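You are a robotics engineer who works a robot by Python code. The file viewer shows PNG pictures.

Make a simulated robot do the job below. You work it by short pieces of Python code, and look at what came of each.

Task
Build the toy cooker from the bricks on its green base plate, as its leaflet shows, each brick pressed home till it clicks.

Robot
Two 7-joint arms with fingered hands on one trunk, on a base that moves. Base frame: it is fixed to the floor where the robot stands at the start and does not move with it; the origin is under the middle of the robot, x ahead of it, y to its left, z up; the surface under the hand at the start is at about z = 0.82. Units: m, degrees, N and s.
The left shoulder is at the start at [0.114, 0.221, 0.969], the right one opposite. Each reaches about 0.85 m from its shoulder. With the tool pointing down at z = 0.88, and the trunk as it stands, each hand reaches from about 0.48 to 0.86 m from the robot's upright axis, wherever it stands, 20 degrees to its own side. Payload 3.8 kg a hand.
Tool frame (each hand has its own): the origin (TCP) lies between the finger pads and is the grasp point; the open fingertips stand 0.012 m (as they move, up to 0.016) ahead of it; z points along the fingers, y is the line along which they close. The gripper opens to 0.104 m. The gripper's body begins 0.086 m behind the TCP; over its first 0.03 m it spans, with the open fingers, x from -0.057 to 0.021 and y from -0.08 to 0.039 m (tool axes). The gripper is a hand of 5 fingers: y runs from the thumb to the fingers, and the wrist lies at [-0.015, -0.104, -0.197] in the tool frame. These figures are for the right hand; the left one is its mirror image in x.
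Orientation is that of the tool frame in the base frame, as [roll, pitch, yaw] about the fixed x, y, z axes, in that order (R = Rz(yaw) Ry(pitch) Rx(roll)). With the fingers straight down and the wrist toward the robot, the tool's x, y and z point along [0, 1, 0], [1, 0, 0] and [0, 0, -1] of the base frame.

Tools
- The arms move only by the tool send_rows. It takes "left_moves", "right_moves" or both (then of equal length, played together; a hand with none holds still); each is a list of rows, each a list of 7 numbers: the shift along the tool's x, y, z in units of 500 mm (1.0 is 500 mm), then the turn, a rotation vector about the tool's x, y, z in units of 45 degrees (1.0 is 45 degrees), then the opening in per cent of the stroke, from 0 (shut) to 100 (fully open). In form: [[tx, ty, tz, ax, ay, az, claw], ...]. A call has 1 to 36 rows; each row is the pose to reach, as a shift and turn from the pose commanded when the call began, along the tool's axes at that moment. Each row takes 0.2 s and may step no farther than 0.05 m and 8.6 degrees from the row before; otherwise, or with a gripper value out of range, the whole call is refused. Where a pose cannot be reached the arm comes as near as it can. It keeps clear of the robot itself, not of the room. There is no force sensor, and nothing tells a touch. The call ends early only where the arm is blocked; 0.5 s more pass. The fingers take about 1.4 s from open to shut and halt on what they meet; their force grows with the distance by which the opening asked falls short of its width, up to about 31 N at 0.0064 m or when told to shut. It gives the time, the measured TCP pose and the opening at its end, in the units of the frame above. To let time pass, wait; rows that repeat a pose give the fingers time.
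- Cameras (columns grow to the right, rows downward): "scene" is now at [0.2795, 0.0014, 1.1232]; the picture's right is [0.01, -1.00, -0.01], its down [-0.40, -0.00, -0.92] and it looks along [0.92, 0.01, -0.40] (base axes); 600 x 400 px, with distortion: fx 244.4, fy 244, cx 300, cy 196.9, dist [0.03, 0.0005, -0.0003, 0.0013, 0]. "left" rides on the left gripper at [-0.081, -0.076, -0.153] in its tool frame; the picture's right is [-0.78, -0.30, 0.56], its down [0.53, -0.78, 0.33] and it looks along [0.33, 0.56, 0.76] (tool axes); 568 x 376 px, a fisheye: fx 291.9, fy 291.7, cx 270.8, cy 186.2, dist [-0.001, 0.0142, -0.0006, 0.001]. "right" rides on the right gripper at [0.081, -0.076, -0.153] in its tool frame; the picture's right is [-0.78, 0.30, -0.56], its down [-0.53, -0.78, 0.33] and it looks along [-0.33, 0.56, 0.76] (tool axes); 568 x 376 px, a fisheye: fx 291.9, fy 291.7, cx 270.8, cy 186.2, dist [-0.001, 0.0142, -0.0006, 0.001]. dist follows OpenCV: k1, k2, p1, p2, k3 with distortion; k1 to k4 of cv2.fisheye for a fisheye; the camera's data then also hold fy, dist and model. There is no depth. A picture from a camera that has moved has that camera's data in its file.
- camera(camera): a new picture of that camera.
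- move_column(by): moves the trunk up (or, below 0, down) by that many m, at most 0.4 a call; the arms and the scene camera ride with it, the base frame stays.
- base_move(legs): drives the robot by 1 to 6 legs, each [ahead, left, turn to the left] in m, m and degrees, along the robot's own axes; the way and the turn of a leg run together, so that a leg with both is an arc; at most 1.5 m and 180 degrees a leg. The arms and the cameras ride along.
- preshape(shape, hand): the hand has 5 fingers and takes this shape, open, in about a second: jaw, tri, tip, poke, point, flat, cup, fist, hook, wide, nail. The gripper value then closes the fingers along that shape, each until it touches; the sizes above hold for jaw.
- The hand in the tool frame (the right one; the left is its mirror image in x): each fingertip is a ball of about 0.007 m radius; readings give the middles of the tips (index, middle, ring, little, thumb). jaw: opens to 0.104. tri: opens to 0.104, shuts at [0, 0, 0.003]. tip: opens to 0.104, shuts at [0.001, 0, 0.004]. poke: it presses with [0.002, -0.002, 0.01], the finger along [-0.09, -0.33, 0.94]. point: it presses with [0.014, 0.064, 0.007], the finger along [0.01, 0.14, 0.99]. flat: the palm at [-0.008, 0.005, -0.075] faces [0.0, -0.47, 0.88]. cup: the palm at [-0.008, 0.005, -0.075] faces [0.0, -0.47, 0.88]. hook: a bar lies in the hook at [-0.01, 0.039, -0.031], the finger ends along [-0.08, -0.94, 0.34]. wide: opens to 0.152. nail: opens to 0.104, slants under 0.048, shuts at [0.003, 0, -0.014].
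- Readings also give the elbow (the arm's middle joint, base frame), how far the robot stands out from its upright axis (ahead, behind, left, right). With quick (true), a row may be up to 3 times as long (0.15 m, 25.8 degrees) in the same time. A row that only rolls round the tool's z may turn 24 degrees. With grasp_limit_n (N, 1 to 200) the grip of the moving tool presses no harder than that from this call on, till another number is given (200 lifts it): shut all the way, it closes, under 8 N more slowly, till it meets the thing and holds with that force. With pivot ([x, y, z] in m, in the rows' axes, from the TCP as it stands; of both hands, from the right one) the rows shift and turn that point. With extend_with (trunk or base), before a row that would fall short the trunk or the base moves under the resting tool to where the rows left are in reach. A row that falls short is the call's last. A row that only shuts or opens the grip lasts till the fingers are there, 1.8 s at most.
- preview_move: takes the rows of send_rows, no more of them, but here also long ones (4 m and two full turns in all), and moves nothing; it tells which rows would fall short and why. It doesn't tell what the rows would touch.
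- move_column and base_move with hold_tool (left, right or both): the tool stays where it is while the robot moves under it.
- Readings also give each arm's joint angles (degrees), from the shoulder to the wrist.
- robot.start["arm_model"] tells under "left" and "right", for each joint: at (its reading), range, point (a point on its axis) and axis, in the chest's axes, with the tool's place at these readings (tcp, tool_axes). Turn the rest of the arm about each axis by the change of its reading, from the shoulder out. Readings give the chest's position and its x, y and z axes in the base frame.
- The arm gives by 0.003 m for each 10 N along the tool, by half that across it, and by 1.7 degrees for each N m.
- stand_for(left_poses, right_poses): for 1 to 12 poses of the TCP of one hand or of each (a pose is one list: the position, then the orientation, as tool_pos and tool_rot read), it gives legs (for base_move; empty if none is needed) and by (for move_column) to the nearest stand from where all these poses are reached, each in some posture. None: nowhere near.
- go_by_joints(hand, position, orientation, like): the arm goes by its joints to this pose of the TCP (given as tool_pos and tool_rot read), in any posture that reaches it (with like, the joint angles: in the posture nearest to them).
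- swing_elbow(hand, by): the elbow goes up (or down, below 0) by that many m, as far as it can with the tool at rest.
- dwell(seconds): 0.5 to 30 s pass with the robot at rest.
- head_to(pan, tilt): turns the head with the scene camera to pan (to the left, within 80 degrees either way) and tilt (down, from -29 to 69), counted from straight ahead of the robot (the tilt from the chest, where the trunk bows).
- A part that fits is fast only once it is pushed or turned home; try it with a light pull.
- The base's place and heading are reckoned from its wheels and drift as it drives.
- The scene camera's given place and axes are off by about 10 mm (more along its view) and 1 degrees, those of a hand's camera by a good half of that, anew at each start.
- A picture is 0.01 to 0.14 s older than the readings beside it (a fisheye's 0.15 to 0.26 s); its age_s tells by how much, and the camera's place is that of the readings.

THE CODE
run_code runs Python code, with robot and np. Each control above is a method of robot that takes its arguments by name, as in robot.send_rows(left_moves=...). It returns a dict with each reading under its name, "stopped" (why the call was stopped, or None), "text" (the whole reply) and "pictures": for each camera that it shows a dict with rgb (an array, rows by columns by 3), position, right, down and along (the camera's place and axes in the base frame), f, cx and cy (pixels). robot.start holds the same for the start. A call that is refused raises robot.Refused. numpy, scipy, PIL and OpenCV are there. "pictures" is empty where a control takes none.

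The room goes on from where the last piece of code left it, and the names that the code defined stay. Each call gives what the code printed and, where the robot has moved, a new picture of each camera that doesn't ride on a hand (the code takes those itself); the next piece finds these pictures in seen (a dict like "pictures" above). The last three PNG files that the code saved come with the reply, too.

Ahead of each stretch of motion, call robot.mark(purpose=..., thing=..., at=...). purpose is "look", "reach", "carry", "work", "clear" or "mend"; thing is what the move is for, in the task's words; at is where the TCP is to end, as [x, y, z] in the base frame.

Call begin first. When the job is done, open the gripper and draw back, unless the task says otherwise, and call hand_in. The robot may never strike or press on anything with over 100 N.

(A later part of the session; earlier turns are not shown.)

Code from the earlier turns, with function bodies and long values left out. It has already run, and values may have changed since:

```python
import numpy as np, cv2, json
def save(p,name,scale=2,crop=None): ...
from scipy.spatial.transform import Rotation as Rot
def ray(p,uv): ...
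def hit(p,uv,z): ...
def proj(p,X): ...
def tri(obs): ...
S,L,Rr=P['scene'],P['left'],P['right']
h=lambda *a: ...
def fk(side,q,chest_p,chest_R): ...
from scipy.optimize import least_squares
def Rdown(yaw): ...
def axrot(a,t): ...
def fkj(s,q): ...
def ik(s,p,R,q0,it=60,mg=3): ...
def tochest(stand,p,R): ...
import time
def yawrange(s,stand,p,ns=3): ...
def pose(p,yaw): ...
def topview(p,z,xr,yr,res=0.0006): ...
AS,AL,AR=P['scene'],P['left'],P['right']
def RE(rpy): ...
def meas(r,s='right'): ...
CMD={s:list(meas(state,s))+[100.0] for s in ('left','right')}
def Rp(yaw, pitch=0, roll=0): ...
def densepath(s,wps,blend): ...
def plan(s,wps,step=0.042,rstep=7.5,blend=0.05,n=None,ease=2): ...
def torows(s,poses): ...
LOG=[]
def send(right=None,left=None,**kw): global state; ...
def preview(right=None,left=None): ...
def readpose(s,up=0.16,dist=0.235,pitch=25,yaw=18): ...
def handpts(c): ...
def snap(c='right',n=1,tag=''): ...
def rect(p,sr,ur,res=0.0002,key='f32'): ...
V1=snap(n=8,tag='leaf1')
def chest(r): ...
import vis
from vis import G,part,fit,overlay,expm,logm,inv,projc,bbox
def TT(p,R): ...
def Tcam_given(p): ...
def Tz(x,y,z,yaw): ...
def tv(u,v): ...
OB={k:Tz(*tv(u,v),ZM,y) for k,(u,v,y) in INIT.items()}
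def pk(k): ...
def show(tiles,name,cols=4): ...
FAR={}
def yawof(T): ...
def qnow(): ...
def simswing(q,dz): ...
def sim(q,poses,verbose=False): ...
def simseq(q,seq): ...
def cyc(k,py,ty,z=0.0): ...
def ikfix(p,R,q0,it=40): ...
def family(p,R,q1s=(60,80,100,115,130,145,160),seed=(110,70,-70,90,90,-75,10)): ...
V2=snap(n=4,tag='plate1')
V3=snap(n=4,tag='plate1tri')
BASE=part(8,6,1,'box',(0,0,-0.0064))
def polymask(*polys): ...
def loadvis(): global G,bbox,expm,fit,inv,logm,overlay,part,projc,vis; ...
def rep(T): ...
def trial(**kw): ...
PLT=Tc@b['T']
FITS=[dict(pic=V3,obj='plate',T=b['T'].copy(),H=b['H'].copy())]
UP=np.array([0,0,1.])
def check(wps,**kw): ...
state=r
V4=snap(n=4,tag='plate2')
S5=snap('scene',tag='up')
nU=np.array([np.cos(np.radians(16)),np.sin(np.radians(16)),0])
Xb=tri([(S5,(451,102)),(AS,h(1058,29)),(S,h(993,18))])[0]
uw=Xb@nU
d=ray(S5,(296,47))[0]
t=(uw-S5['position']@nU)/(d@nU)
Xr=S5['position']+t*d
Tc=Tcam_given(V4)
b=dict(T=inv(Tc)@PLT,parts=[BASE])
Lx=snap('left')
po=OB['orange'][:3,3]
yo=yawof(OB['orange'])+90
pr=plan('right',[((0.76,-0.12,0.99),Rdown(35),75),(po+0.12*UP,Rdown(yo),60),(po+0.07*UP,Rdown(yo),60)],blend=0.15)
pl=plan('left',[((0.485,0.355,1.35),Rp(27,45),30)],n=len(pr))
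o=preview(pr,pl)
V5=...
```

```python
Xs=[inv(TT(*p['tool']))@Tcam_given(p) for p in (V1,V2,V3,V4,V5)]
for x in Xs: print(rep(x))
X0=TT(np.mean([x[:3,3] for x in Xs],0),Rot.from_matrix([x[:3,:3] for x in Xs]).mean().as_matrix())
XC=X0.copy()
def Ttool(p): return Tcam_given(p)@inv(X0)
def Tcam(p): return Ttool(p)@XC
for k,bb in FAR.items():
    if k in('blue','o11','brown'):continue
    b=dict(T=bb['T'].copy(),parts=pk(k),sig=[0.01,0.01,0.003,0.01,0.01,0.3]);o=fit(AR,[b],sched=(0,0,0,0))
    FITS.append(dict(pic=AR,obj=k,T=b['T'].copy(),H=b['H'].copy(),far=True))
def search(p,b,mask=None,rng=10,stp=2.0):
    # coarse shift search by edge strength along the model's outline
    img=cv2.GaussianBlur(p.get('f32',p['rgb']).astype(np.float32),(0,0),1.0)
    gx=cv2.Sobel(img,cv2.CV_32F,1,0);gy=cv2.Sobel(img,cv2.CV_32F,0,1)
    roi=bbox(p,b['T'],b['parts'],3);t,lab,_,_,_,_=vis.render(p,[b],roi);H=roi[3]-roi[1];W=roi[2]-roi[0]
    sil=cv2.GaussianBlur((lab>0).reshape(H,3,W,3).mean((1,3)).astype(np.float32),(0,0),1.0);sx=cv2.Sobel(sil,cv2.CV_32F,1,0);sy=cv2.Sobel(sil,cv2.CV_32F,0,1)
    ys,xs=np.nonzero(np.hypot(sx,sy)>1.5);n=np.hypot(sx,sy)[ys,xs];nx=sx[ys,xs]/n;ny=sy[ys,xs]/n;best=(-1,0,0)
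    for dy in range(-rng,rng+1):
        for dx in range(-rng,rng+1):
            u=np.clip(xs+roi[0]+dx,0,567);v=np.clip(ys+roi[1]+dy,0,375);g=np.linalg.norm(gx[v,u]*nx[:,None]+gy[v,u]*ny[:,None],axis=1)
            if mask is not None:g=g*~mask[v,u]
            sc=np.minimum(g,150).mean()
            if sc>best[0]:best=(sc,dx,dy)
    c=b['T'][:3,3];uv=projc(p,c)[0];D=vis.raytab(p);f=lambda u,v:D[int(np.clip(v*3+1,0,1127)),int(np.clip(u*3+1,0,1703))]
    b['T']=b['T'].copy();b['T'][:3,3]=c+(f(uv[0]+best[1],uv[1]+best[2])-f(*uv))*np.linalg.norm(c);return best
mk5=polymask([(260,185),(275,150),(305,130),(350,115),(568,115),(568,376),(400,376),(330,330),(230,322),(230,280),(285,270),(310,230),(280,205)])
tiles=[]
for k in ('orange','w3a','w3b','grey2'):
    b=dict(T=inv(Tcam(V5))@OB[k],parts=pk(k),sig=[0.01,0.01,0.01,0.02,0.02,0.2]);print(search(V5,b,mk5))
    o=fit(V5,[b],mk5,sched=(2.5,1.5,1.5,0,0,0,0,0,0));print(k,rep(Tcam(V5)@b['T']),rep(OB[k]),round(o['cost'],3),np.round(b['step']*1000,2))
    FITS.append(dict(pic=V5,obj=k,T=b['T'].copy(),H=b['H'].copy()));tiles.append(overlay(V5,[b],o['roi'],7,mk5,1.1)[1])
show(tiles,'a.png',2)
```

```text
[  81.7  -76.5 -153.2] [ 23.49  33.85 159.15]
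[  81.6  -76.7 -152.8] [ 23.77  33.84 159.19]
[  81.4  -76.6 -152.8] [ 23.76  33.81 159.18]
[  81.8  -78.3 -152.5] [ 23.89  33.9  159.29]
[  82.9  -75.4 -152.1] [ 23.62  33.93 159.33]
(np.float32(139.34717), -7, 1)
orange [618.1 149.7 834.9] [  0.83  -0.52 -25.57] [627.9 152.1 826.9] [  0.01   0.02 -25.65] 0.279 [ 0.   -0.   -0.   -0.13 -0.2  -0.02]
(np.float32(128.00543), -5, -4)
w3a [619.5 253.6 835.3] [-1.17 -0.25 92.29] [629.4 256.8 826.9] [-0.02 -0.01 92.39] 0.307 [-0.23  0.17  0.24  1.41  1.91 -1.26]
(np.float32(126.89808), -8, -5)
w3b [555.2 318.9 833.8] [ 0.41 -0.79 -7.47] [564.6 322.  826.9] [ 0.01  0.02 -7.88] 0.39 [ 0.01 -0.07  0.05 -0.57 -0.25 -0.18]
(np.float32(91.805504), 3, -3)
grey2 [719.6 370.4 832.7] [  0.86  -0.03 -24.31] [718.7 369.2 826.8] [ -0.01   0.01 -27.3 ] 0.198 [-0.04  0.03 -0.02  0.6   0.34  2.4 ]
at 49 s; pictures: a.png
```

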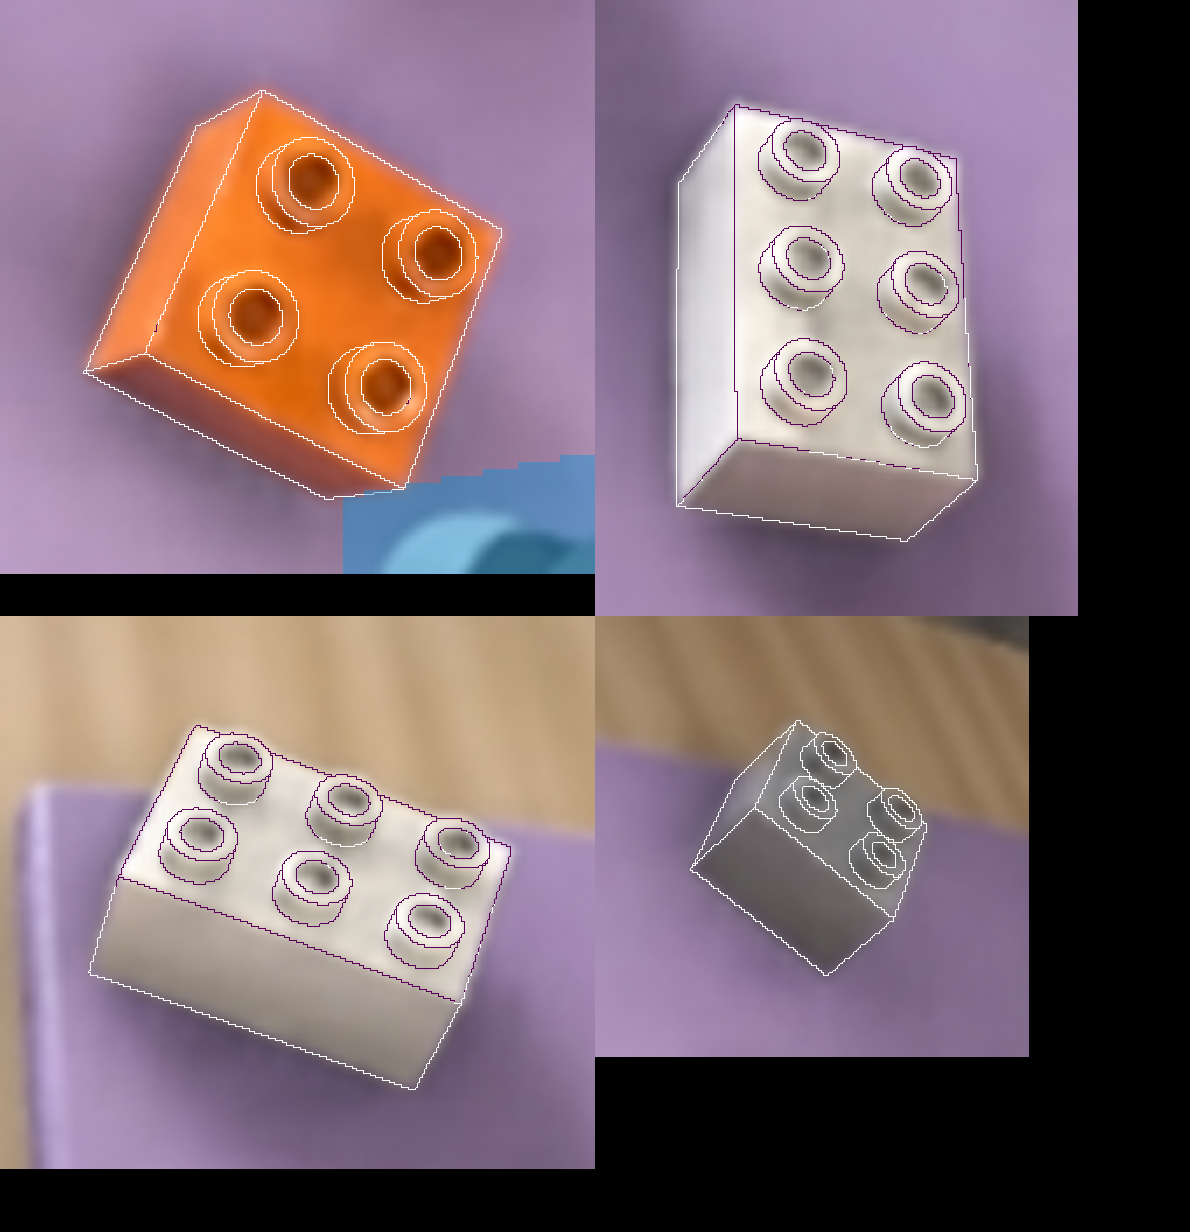

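```python
X0=TT([0.0815,-0.0765,-0.1528],Rot.from_matrix([x[:3,:3] for x in Xs]).mean().as_matrix())
CAL=dict(x=np.zeros(6),s=1.0,zm=0.833)
TIPOBS=[]
def whiten(f):
    T=f['T'];C=np.linalg.inv(f['H']+np.diag([1e3]*3+[10]*3));v=T[:3,:3].T@T[:3,3];d=np.linalg.norm(v);v=v/d
    C[:3,:3]+=np.eye(3)*(d*0.0006)**2+np.outer(v,v)*(d*d*(0.04 if f.get('far') else 0.02))**2;C[3:,3:]+=np.eye(3)*0.005**2
    return np.linalg.cholesky(np.linalg.inv(C)).T
def calib(fits,fix_s=False,verbose=True):
    global XC
    objs=sorted({f['obj'] for f in fits});pics=[]
    for f in fits:
        if not any(f['pic'] is p for p in pics):pics.append(f['pic'])
    pi=[[i for i,p in enumerate(pics) if p is f['pic']][0] for f in fits];oi=[objs.index(f['obj']) for f in fits];Wt=[whiten(f) for f in fits];TL_=[Ttool(p) for p in pics]
    x0=np.r_[CAL['x'],CAL['s'],CAL['zm'],np.zeros(6*len(pics))]
    for k in objs:
        f=[f for f in fits if f['obj']==k][-1];T=Tcam(f['pic'])@f['T'];x0=np.r_[x0,T[:3,3],yawof(T)]
    n0=8+6*len(pics);isplate=[k.startswith('plate') for k in objs];ip=[i for i in range(len(objs)) if isplate[i]]
    def res(x):
        X=X0@expm(x[:6]);s=x[6];out=[x[:3]/0.005,x[3:6]/0.011,[(s-1)/(1e-5 if fix_s else 0.02)]]
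        Tc=[TL_[i]@expm(x[8+6*i:14+6*i])@X for i in range(len(pics))]
        out.append(x[8:n0]/np.tile([0.0006]*3+[0.0022]*3,len(pics)))
        O=[Tz(*x[n0+4*j:n0+4*j+4]) for j in range(len(objs))]
        out.append([(x[n0+4*j+2]-(x[n0+4*ip[0]+2] if isplate[j] else x[7]))/0.0002 for j in range(len(objs))])
        for f,a,b_,W in zip(fits,pi,oi,Wt):
            T=f['T'].copy();T[:3,3]*=s;e=W@logm(inv(T)@inv(Tc[a])@O[b_]);n=np.linalg.norm(e);out.append(e*np.sqrt(np.log1p((n/4)**2)/max((n/4)**2,1e-12)))
        for p,pt,uv in TIPOBS: out.append((projc(p,(inv(X)@np.r_[pt,1])[:3])[0]-uv)/1.2)
        return np.concatenate(out)
    so=least_squares(res,x0,x_scale=np.r_[[0.001]*n0,[0.001,0.001,0.001,0.3]*len(objs)],max_nfev=12);x=so.x;sd=np.sqrt(np.diag(np.linalg.inv(so.jac.T@so.jac)))
    CAL.update(x=x[:6],s=x[6],zm=x[7]);XC=X0@expm(x[:6])
    if verbose:
        print('X',rep(XC),'d',np.round(x[:6]*1000,1),'sd',np.round(sd[:6]*1000,1),'scale %.4f +- %.4f'%(x[6],sd[6]),'zm %.4f +- %.4f'%(x[7],sd[7]),'chi2 %.0f n %d'%(2*so.cost,len(so.fun)-len(x)))
    return {k:Tz(*x[n0+4*j:n0+4*j+4]) for j,k in enumerate(objs)},[x[8+6*i:14+6*i] for i in range(len(pics))]
O_,dp=calib(FITS);print(np.round(np.array(dp)*1000,1));print(rep(O_['plate']),rep(O_['orange']))
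def tipview(p,k=8,roi=(200,140,340,350),X=None):
    X=XC if X is None else X
    im=cv2.resize(p['rgb'][roi[1]:roi[3],roi[0]:roi[2]],None,fx=k,fy=k,interpolation=cv2.INTER_CUBIC)
    for t in p['tips'][[0,1,4]]:
        c=(inv(X)@np.r_[t,1])[:3];uv=(projc(p,c)[0]-roi[:2]+0.5)*k-0.5;rr=0.007/np.linalg.norm(c)*p['f']*k
        cv2.circle(im,(int(uv[0]),int(uv[1])),int(rr),(255,255,0),1)
    return im
show([tipview(p,5,(205,145,315,350)) for p in (V2,V3,V5)],'a.png',3)
```

```text
X [  78.9  -77.  -152.8] [ 23.89  33.39 159.09] d [ 1.8  1.8  0.6  4.5 -8.5  1.6] sd [4.1 3.4 4.3 6.  4.5 7.4] scale 0.9928 +- 0.0085 zm 0.8356 +- 0.0055 chi2 27 n 68
[[ 0.  -0.1  0.  -0.3  0.5 -0.1]
 [-0.   0.1 -0.  -1.3 -0.3  0.1]
 [-0.  -0.1 -0.  -0.2 -0.3 -0.5]
 [-0.   0.1  0.   1.9  0.5  0.3]]
[ 755.2 -463.6  836.5] [  0.     0.   -73.16] [617.6 148.8 835.6] [  0.     0.   -25.43]
at 49 s; pictures: a.png
```

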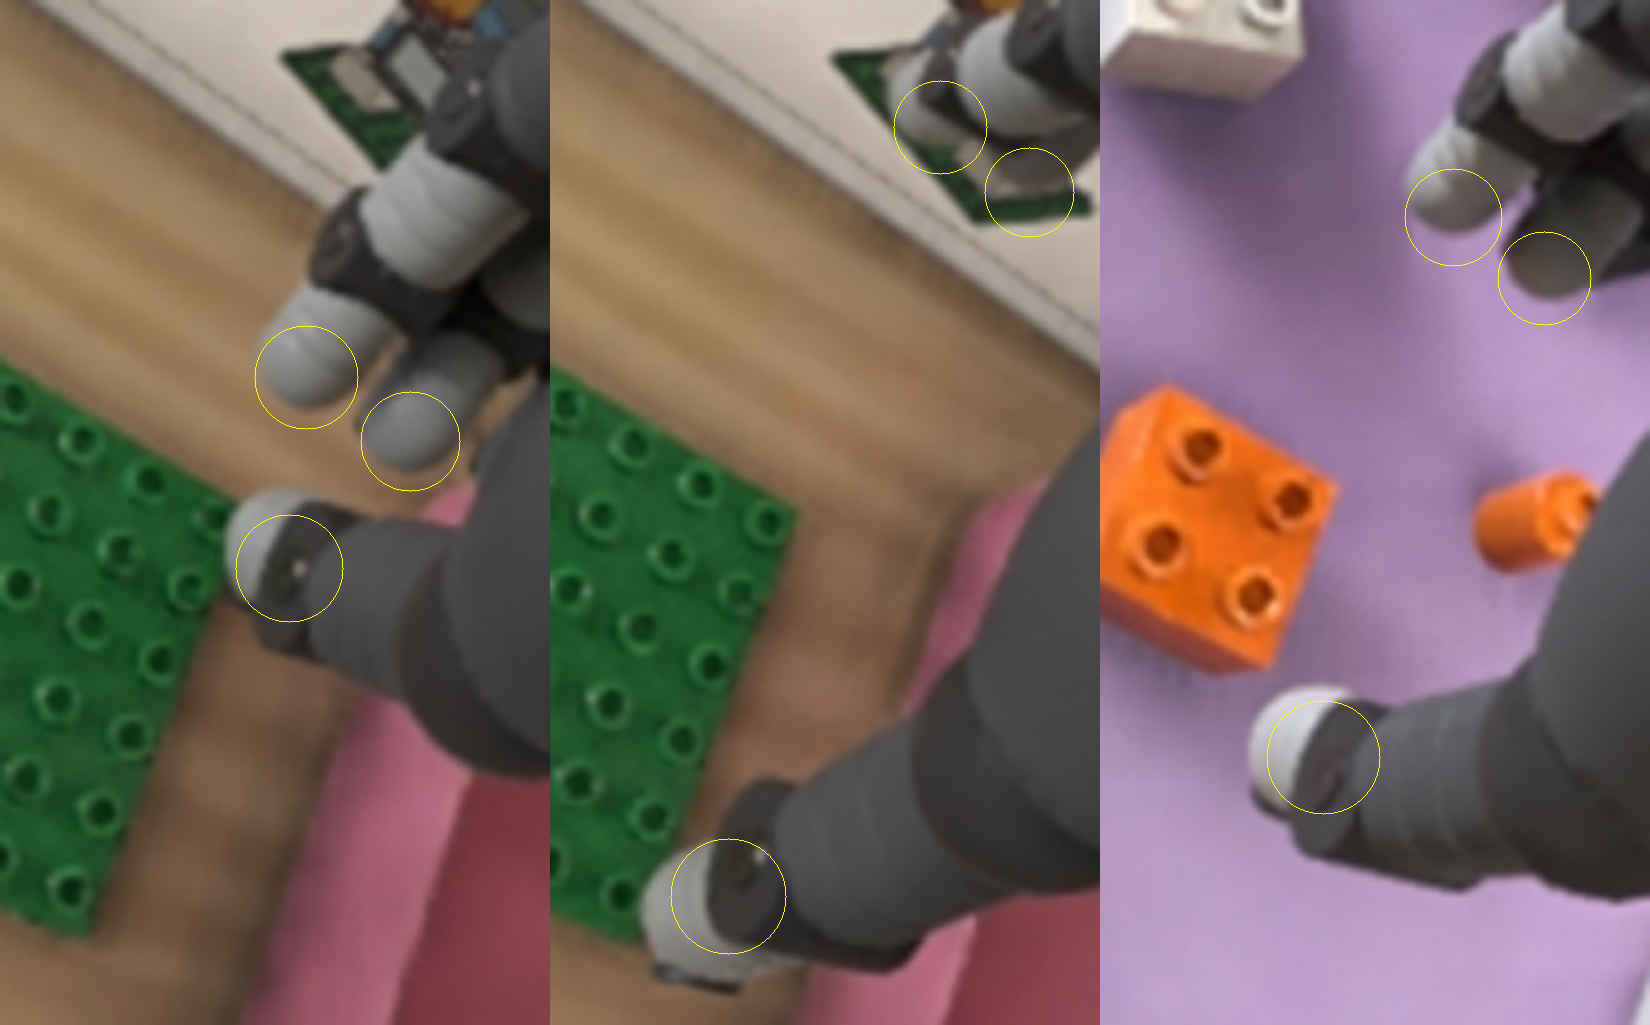

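```python
o=robot.camera(camera='right');print(o.keys())
TIPOBS=[(V2,V2['tips'][0],np.array([265.6,216.2])),(V2,V2['tips'][1],np.array([286.2,228.6])),(V2,V2['tips'][4],np.array([260.6,253.0])),
        (V4,V4['tips'][0],np.array([282,165.2])),(V4,V4['tips'][1],np.array([300,173.2])),(V4,V4['tips'][4],np.array([234.6,326.6])),
        (V5,V5['tips'][0],np.array([275.2,181.6])),(V5,V5['tips'][1],np.array([295,194.6])),(V5,V5['tips'][4],np.array([246,293.4]))]
print(V5['tips'])
for fs in (False,True):
    O_,dp=calib(FITS,fix_s=fs);print(rep(O_['plate']),rep(O_['orange']))
    print(np.round([projc(p,(inv(XC)@np.r_[pt,1])[:3])[0]-uv for p,pt,uv in TIPOBS],1).tolist())
    T=[f for f in FITS if f['pic'] is V5 and f['obj']=='orange'][0]['T'].copy();T[:3,3]*=CAL['s'];print('orange in tool',rep(XC@T))
```

```text
dict_keys(['stopped', 'text', 'taken', 'pictures'])
[[ 0.0082  0.0386  0.0044]
 [-0.0089  0.0389  0.0042]
 [-0.0252 -0.0068 -0.0548]
 [-0.0361 -0.0078 -0.0612]
 [ 0.0003 -0.0394  0.0023]]
X [  73.6  -76.2 -147. ] [ 23.87  33.26 158.89] d [  3.    5.9   7.2   6.1 -11.6  -0.2] sd [0.6 0.9 1.2 4.  3.  3.9] scale 0.9858 +- 0.0070 zm 0.8314 +- 0.0021 chi2 46 n 86
[ 756.6 -467.5  832.5] [  0.     0.   -72.98] [621.4 147.  831.4] [  0.     0.   -25.24]
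[[-1.0, -0.9], [0.1, 0.2], [0.3, 1.7], [-0.5, -2.2], [0.8, 0.6], [1.4, -1.5], [-0.7, 1.1], [-1.5, 0.7], [0.9, 0.5]]
orange in tool [ 6.4 -5.6 62.9] [-179.31   -0.38  179.49]
X [  74.  -76. -147.] [ 23.89  33.29 159.12] d [ 2.7  5.5  7.2  4.3 -9.9  2.6] sd [0.6 0.8 1.2 4.  2.9 3.6] scale 1.0000 +- 0.0000 zm 0.8283 +- 0.0014 chi2 50 n 86
[ 757.8 -467.9  828.6] [  0.     0.   -73.19] [622.4 147.6 828.3] [  0.     0.   -25.41]
[[-1.0, -0.8], [0.1, 0.2], [0.4, 1.8], [-0.7, -2.3], [0.5, 0.5], [1.8, -1.3], [-0.9, 1.1], [-1.6, 0.6], [1.2, 0.7]]
orange in tool [ 5.5 -4.5 65.9] [-179.29   -0.36  179.7 ]
at 49 s; pictures: none, as the robot has not moved
```

```python
ZM=CAL['zm'];OB.update({k:v for k,v in O_.items() if k!='plate'});PLT=O_['plate']
for k in ('blue','o11','brown'): OB[k]=Tcam(AR)@FAR[k]['T'];c=Tcam(AR)[:3,3];OB[k]=Tz(*(c+(OB[k][:3,3]-c)*(ZM-c[2])/(OB[k][2,3]-c[2])),yawof(OB[k]))
PAIRS=[]
def Tcmd(): return TT(CMD['right'][0],CMD['right'][1])
def addpair(p=None):
    PAIRS.append([Tcmd(),Ttool(p) if p is not None else TT(*meas(state))])
def resync():
    c=np.array([0.75,-0.2,0.9]);A=[];y=[]
    for a,m in PAIRS[-40:]:
        r_=a[:3,3]-c;Sk=np.array([[0,-r_[2],r_[1]],[r_[2],0,-r_[0]],[-r_[1],r_[0],0]])
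        A+=[np.c_[np.eye(3),-Sk]/0.0007,np.c_[np.zeros((3,3)),np.eye(3)]/0.0025];y+=[(m[:3,3]-a[:3,3])/0.0007,Rot.from_matrix(m[:3,:3]@a[:3,:3].T).as_rotvec()/0.0025]
    d=np.linalg.lstsq(np.vstack(A),np.concatenate(y),rcond=None)[0]
    E=TT(c,np.eye(3))@expm(d)@TT(-c,np.eye(3))
    for pr_ in PAIRS: pr_[0]=E@pr_[0]
    T=E@Tcmd();CMD['right'][0]=T[:3,3];CMD['right'][1]=T[:3,:3]
    return d
PAIRS+=[[TT(*V4['cmd'][:2]),Ttool(V4)],[TT(*V4['cmd'][:2]),TT(*V4['tool'])]];addpair();addpair(V5)
print(resync()*1000,[np.round((m[:3,3]-a[:3,3])*1000,1) for a,m in PAIRS])
Tb=Tcmd()@XC@[f for f in FITS if f['pic'] is V5 and f['obj']=='orange'][0]['T'];print(rep(Tb))
def yawnear(T,want,mod=90): y=yawof(T);return y+mod*np.round((want-y)/mod)
yo=yawnear(Tb,64);pg=Tb[:3,3]+0.017*UP
robot.mark(purpose='reach',thing='the orange 2x2 brick',at=[float(x) for x in pg])
r=send(plan('right',[(pg+0.025*UP,Rdown(yo),52),(pg,Rdown(yo),45)],step=0.02,blend=0.015));time.sleep(0.3)
V6=snap(n=3,tag='orange at grasp');save(V6,'a.png',2);addpair();addpair(V6);print(V6['tips'])
```

```text
[ 0.8356 -1.6227 -0.931  -2.0449 -3.7241 -0.8818] [array([-1.4,  1.3,  0.1]), array([-0. ,  1.3,  0.3]), array([ 1. , -1.9,  0.1]), array([ 0.4, -0.8, -0.5])]
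[622.4 148.8 828.8] [  0.7    0.12 -25.4 ]
right t 50.3 pos [0.6228 0.1486 0.8454] err mm [ 0.4 -0.2 -0.4] rot err [ 0.   -0.22 -0.3 ] w 0.0462 elbow [0.6298, -0.2791, 1.0034] q [71.9, 46.5, -71.5, 125.7, 48.5, -69.5, 40.3]
[[ 0.0086  0.0301  0.0041]
 [-0.009   0.0297  0.0039]
 [-0.0252 -0.0068 -0.0548]
 [-0.0362 -0.0075 -0.0617]
 [-0.0001 -0.0313  0.0031]]
at 50 s; pictures: scene, a.png
```

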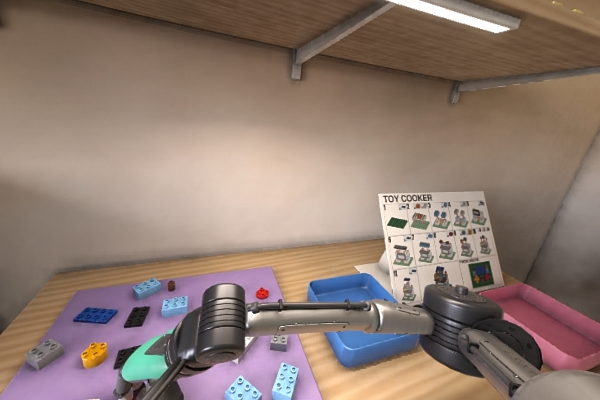

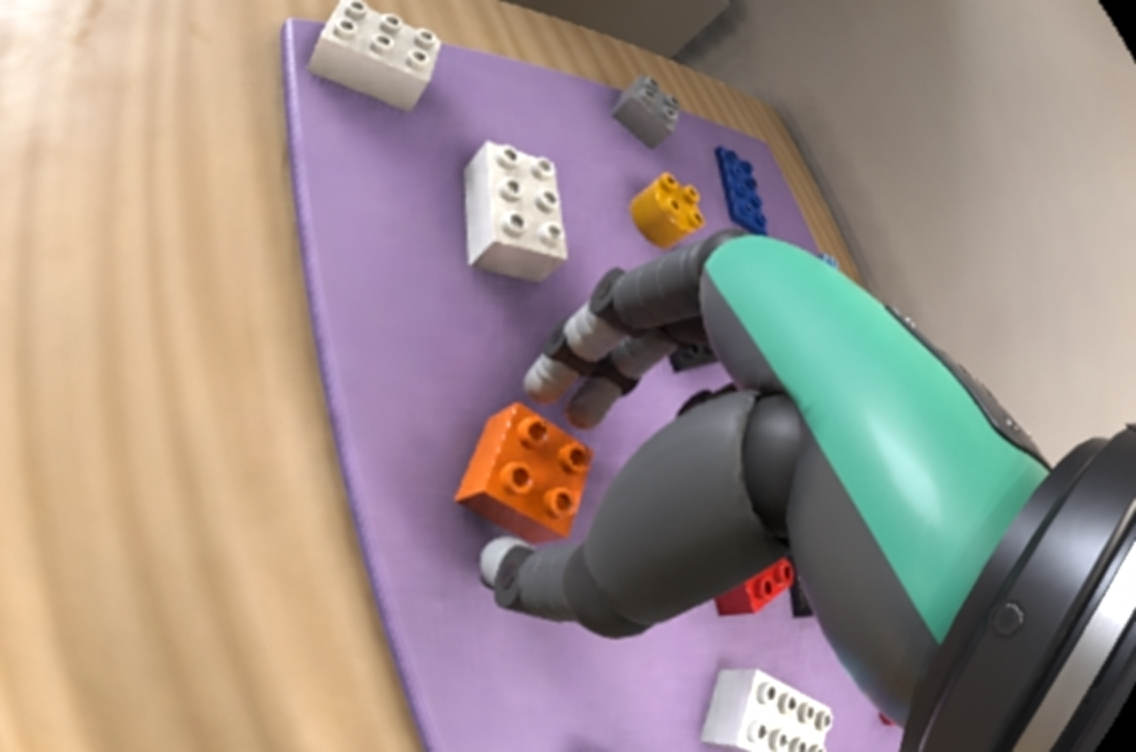

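```python
def tippx(p): return projc(p,(p['tips']@inv(XC)[:3,:3].T+inv(XC)[:3,3]))
def handmask(p,extra=()):
    m=np.zeros((376,568),np.uint8);t=tippx(p)
    I=lambda a:(int(round(a[0])),int(round(a[1])))
    def cap(a,b,r): cv2.line(m,I(a),I(b),1,int(2*r))
    cv2.fillPoly(m,[np.array([(350,112),(380,112),(450,148),(568,205),(568,376),(445,376),(395,275),(345,300),(318,322),(288,300),(288,262),(294,243),(308,222),(330,203),(345,165)],np.int32)],1)
    cap(t[0],t[0]+(12,-16),13);cap(t[0]+(12,-16),t[0]+(32,-42),16);cap(t[0]+(32,-42),(355,132),17)
    if p['tips'][1][2]>-0.02: cap(t[1],t[1]+(14,-18),12);cap(t[1]+(14,-18),(345,170),15)
    cap(t[4],t[4]+(3,0),14);cap(t[4]+(8,7),t[4]+(22,8),17);cap(t[4]+(22,8),(305,t[4][1]*0.6+116),22)
    for P_ in extra: cv2.fillPoly(m,[np.round(np.array(P_)).astype(np.int32)],1)
    m[:,:2]=1;m[:2]=1;m[-2:]=1
    return m>0
def fitobj(p,k,Tw=None,add=True,srch=True,sig=None,k6=7):
    mk=handmask(p);b=dict(T=inv(Tcam(p))@(OB[k] if Tw is None else Tw),parts=pk(k),sig=sig or [0.01,0.01,0.005,0.01,0.01,0.2])
    if srch:search(p,b,mk,rng=6)
    o=fit(p,[b],mk,sched=(2.5,1.5,1.5,0,0,0,0,0,0))
    print(k,'world',rep(Tcam(p)@b['T']),'tool',rep(XC@b['T']),'cost %.3f'%o['cost'],'step',np.round(np.abs(b['step'][:3]).max()*1000,2))
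    if add:FITS.append(dict(pic=p,obj=k,T=b['T'].copy(),H=b['H'].copy()))
    return b,overlay(p,[b],o['roi'],k6,mk,1.1)[1]
tiles=[]
for k in ('orange','w3a','yel'):
    b,t=fitobj(V6,k);tiles.append(t)
im=V6['rgb'].copy();im[handmask(V6)]//=2;tiles.append(cv2.resize(im[100:350,200:420],None,fx=2.5,fy=2.5));show(tiles,'a.png',2)
for fs in (False,True):
    O_,dp=calib(FITS,fix_s=fs);print(rep(O_['plate']),rep(O_['orange']))
```

```text
orange world [621.1 149.2 826.9] [ -0.06   0.27 -25.56] tool [ 0.6 -0.1 17.8] [179.89  -0.41 179.92] cost 0.341 step 0.0
w3a world [622.4 253.3 826.8] [-0.33 -0.14 92.44] tool [44.5 94.3 17.9] [179.82   0.16  61.92] cost 0.283 step 0.0
yel world [717.5 290.3 824.1] [ 0.16 -0.09 -3.65] tool [-25.3 168.8  20.9] [-179.84   -0.06  158.01] cost 0.310 step 0.05
X [  73.8  -76.1 -147. ] [ 23.9   33.27 159.03] d [  2.9   5.7   7.2   5.4 -10.7   1.6] sd [0.5 0.8 1.2 3.6 2.6 3.5] scale 0.9939 +- 0.0059 zm 0.8285 +- 0.0016 chi2 63 n 104
[ 757.3 -467.7  830.3] [  0.    0.  -73.1] [621.4 148.2 828.5] [  0.     0.   -25.42]
X [  74.  -76. -147.] [ 23.92  33.28 159.14] d [ 2.7  5.6  7.2  4.5 -9.9  3. ] sd [0.5 0.8 1.2 3.5 2.5 3.3] scale 1.0000 +- 0.0000 zm 0.8274 +- 0.0012 chi2 64 n 104
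[ 757.9 -467.8  828.6] [  0.    0.  -73.2] [621.9 148.5 827.4] [  0.     0.   -25.52]
at 50 s; pictures: a.png
```

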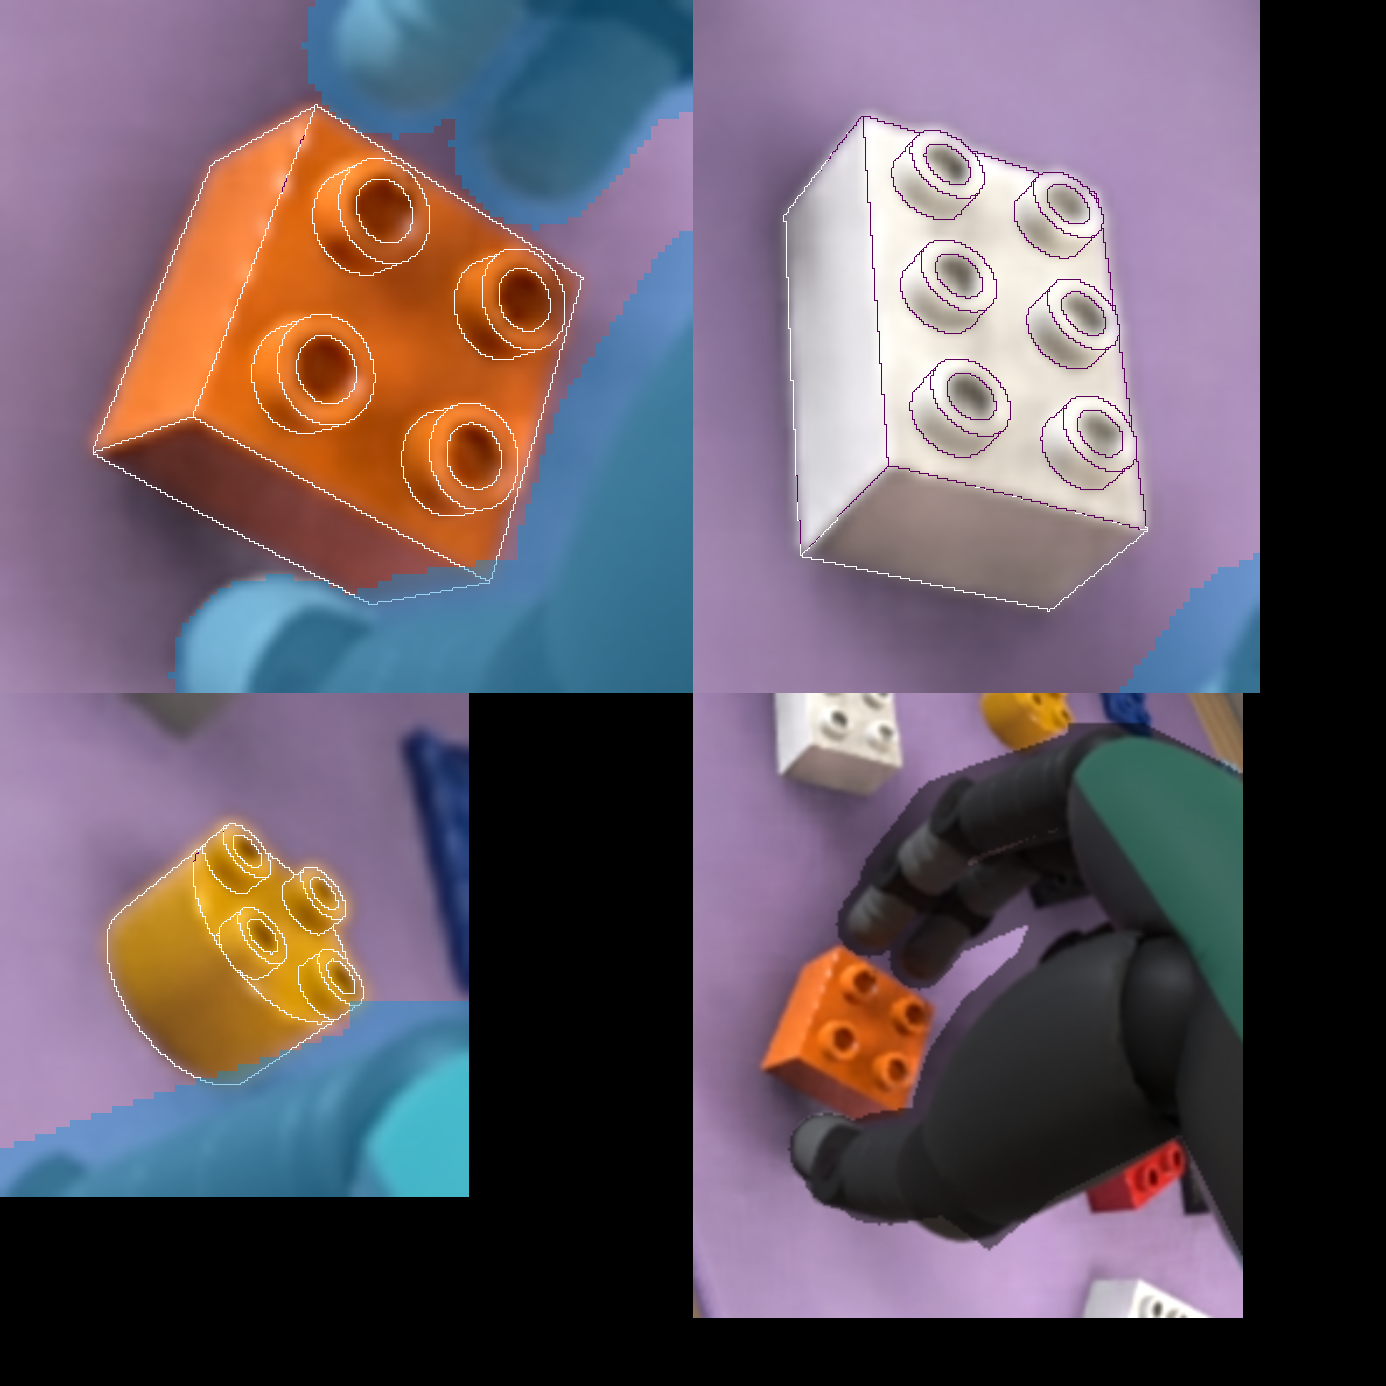

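```python
def grip(c,**kw): return send([(CMD['right'][0].copy(),CMD['right'][1].copy(),c)],**kw)
r=grip(0);time.sleep(0.3)
V7=snap(n=3,tag='orange gripped');print(V7['tips'])
b,t=fitobj(V7,'orange',add=False);show([t,tipview(V7,5,(205,160,325,310))],'a.png',2)
```

```text
right t 51.6 pos [0.6233 0.1498 0.8493] err mm [0.9 1.  3.5] rot err [ 0.18 -0.31 -0.3 ] w 0.0214 elbow [0.6308, -0.2771, 1.0024] q [72.1, 46.4, -71.3, 125.8, 48.7, -69.5, 40.3]
[[ 0.0096  0.0155  0.0054]
 [-0.0086  0.0178  0.0044]
 [-0.0252 -0.0068 -0.0548]
 [-0.0362 -0.0075 -0.0617]
 [ 0.     -0.0216  0.0034]]
orange world [621.2 147.6 834. ] [  0.11   0.15 -23.71] tool [ 0.9 -1.7 14.6] [179.85  -0.35 178.09] cost 0.246 step 0.01
at 52 s; pictures: scene, a.png
```

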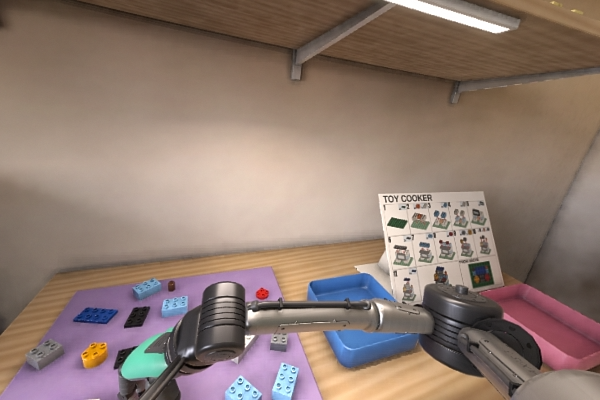

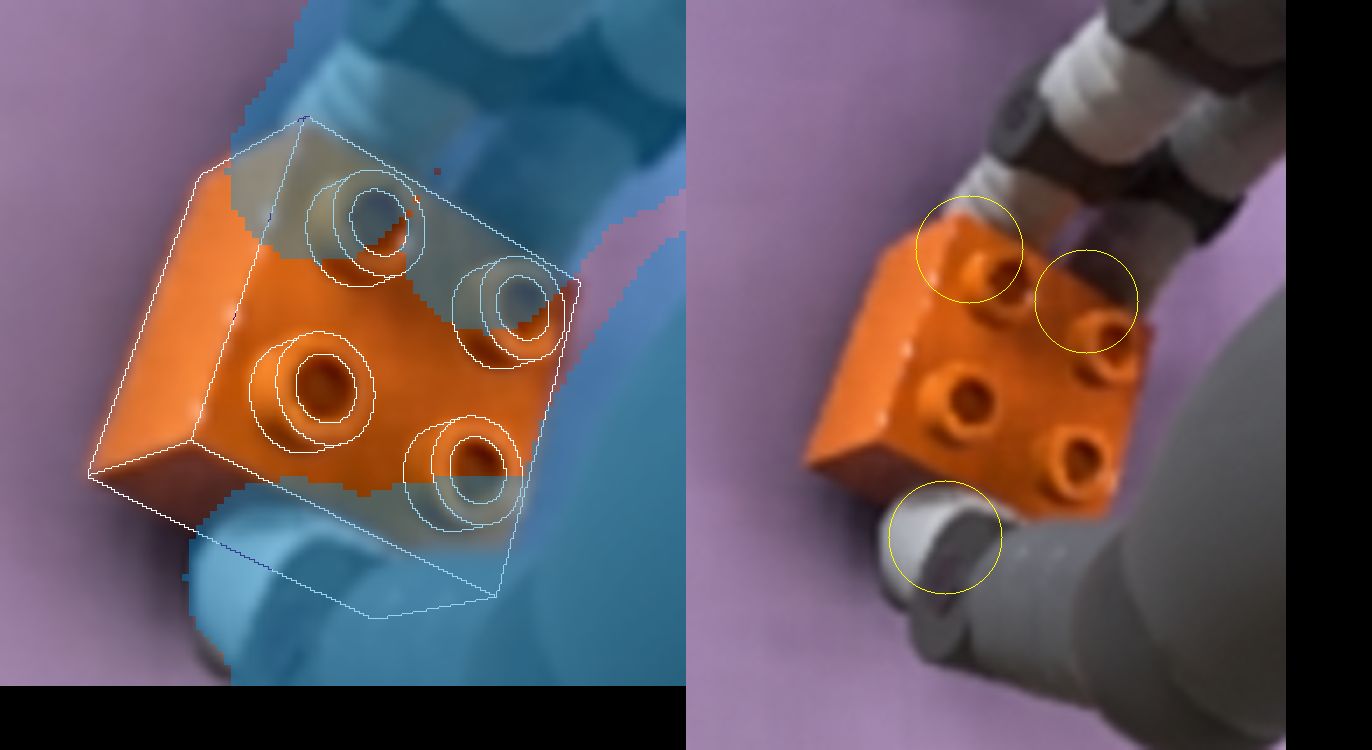

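```python
print(rep(Ttool(V6)),rep(Ttool(V7)))
b,t1=fitobj(V7,'w3a',add=False);b,t2=fitobj(V7,'yel',add=False)
show([cv2.resize(p['rgb'][170:310,210:320],None,fx=6,fy=6,interpolation=cv2.INTER_CUBIC) for p in (V6,V7)],'a.png',2)
print(state['text'])
```

```text
[621.7 149.1 844.8] [179.95   0.14 154.36] [622.6 148.8 848.6] [179.73   0.19 154.37]
w3a world [622.4 252.6 834.7] [-0.26 -0.2  92.22] tool [45.1 93.5 14.2] [-179.97    0.05   62.16] cost 0.228 step 0.0
yel world [717.8 289.8 831.9] [-0.02 -0.29 -4.01] tool [-24.8 168.2  17.6] [179.8    0.01 158.39] cost 0.286 step 0.08
time: 51.6
left_tool_pos: [0.4835, 0.3561, 1.3517]
left_tool_rot: [135.1, 0.1, 117.1]
left_width: 0.0299
left_shape: jaw
left_fingertips: [[-0.0053, 0.0229, 0.0041], [0.0105, 0.0222, 0.0044], [0.0273, 0.0235, 0.0001], [0.0427, 0.0257, -0.0118], [0.0, -0.0228, 0.0034]]
left_joint angles: [114.6, 54.0, -31.7, 123.7, 59.4, -103.4, 46.6]
left_elbow: [0.2121, 0.4756, 1.1715]
right_tool_pos: [0.6233, 0.1498, 0.8493]
right_tool_rot: [179.7, 0.2, 154.3]
right_width: 0.0214
right_shape: tri
right_fingertips: [[0.0096, 0.0155, 0.0054], [-0.0086, 0.0178, 0.0044], [-0.0252, -0.0068, -0.0548], [-0.0362, -0.0075, -0.0617], [0.0, -0.0216, 0.0034]]
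right_joint angles: [72.1, 46.4, -71.3, 125.8, 48.7, -69.5, 40.3]
right_elbow: [0.6308, -0.2771, 1.0024]
right joints allow a turn about the tool's z of: [130.0, -200.0]
trunk travel left (down, up): [-0.185, 0.271]
robot x, y, heading: [0.203, -0.0321, 27.3]
stands out: [0.507, 0.363, 0.528, 0.478]
chest position: [0.2303, -0.0197, 1.1109]
chest axes: [[0.8711, 0.4523, -0.1911], [-0.4608, 0.8875, -0.0001], [0.1695, 0.0882, 0.9816]]
head pan, tilt: [-33.0, 10.0]
at 52 s; pictures: a.png
```

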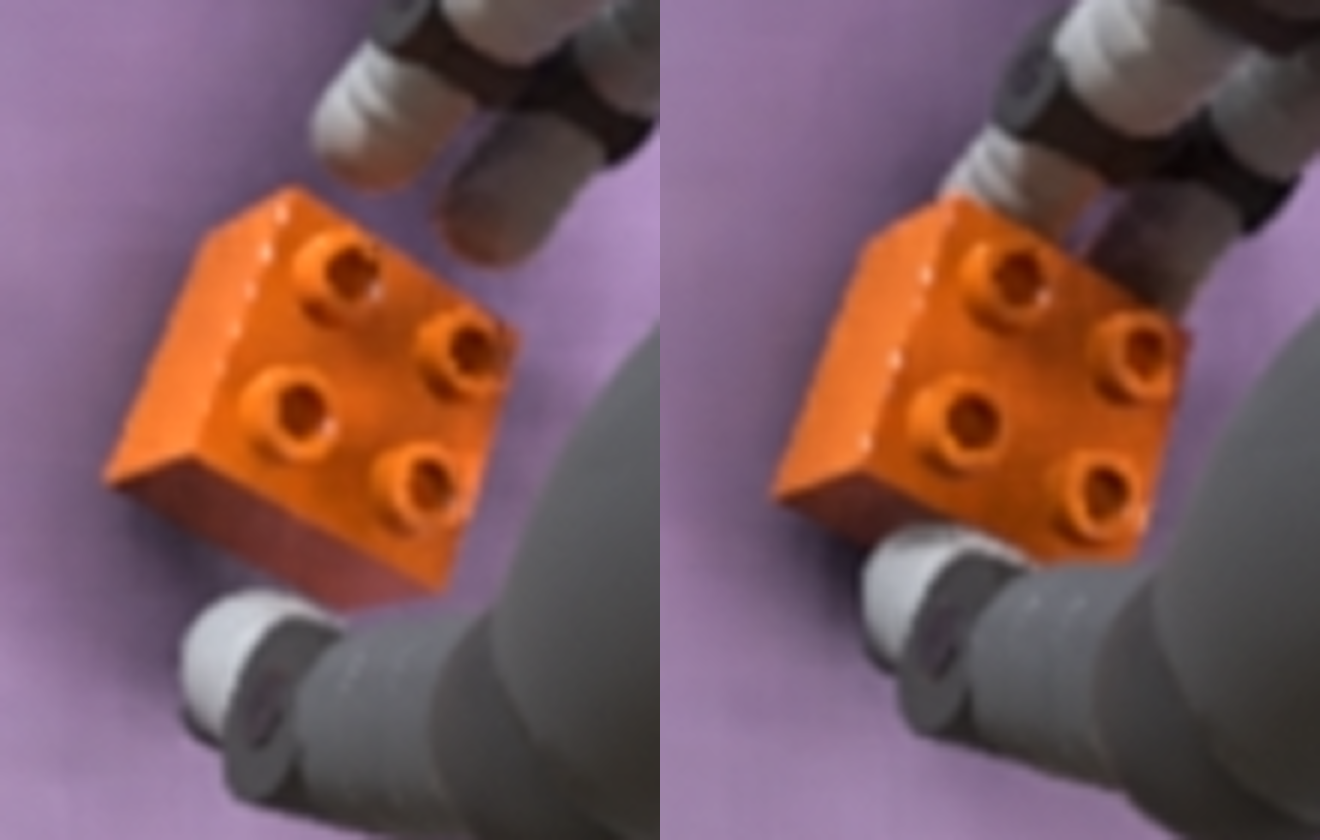

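```python
def shift(a,b_):
    g=lambda x:cv2.cvtColor(x,cv2.COLOR_RGB2GRAY)[10:170,130:300]
    A,B=g(a),g(b_);return np.round(cv2.phaseCorrelate(A-A.mean(),B-B.mean(),cv2.createHanningWindow(A.shape[::-1],cv2.CV_32F))[0],2)
for p in (V5,V6,V7): print(p['tag'],p['age_s'],[shift(p['ims'][0],x) for x in p['ims'][1:]])
print('V6->V7',shift(V6['f32'],V7['f32']))
for i in range(3):
    o=robot.camera(camera='right');p=o['pictures']['right'];print(o['text'],o['taken'],p['age_s'],p['position'],shift(V7['f32'],p['rgb'].astype(np.float32)))
print(V6['position'],V7['position'])
```

```text
orange hover 0.258 [array([ 0.02, -0.03]), array([ 0.01, -0.05])]
orange at grasp 0.239 [array([-0.,  0.]), array([0.01, 0.01])]
orange gripped 0.237 [array([ 0.02, -0.01]), array([-0.  ,  0.03])]
V6->V7 [ 1.26 -2.88]
taken  0.237 [0.5153 0.1146 1.0008] [-0.03 -0.02]
taken  0.237 [0.5153 0.1146 1.0008] [-0.01 -0.03]
taken  0.237 [0.5153 0.1146 1.0008] [-0.   -0.01]
[0.5147 0.1154 0.9973] [0.5153 0.1146 1.0008]
at 52 s; pictures: none, as the robot has not moved
```

```python
r=robot.dwell(seconds=0.5);state=r;print(r['time'],r['right_tool_pos'],r['right_tool_rot'],r['right_width'],r['right_fingertips'])
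V8=snap(n=3,tag='orange gripped settled');print(V8['age_s'],shift(V7['f32'],V8['f32']),rep(Ttool(V8)))
b,t1=fitobj(V8,'w3a',add=False);b,t2=fitobj(V8,'yel',add=False);b,t3=fitobj(V8,'orange',add=False)
show([cv2.resize(p['rgb'][170:310,210:320],None,fx=6,fy=6,interpolation=cv2.INTER_CUBIC) for p in (V7,V8)],'a.png',2)
print([ (l['time']) for l in LOG])
```

```text
52.1 [0.6228, 0.1499, 0.8491] [179.7, 0.2, 154.4] 0.0176 [[0.0083, 0.0142, 0.0049], [-0.0086, 0.0132, 0.0051], [-0.0252, -0.0068, -0.0548], [-0.0362, -0.0075, -0.0617], [0.0007, -0.0258, 0.0037]]
0.246 [-0.89  2.14] [622.2 148.8 848.5] [179.78   0.2  154.43]
w3a world [622.  251.9 832.7] [-0.32  0.08 92.33] tool [44.7 92.8 16. ] [179.96  -0.18  62.1 ] cost 0.226 step 0.01
yel world [717.5 289.3 829.5] [ 0.06 -0.1  -3.29] tool [-25.2 167.7  19.7] [179.94  -0.17 157.72] cost 0.245 step 0.01
orange world [619.3 144.7 832.4] [ -0.09   0.39 -18.51] tool [ 0.9 -5.  16.1] [179.72  -0.62 172.94] cost 0.281 step 0.31
[10.5, 49.0, 50.3, 51.6]
at 52 s; pictures: scene, a.png
```

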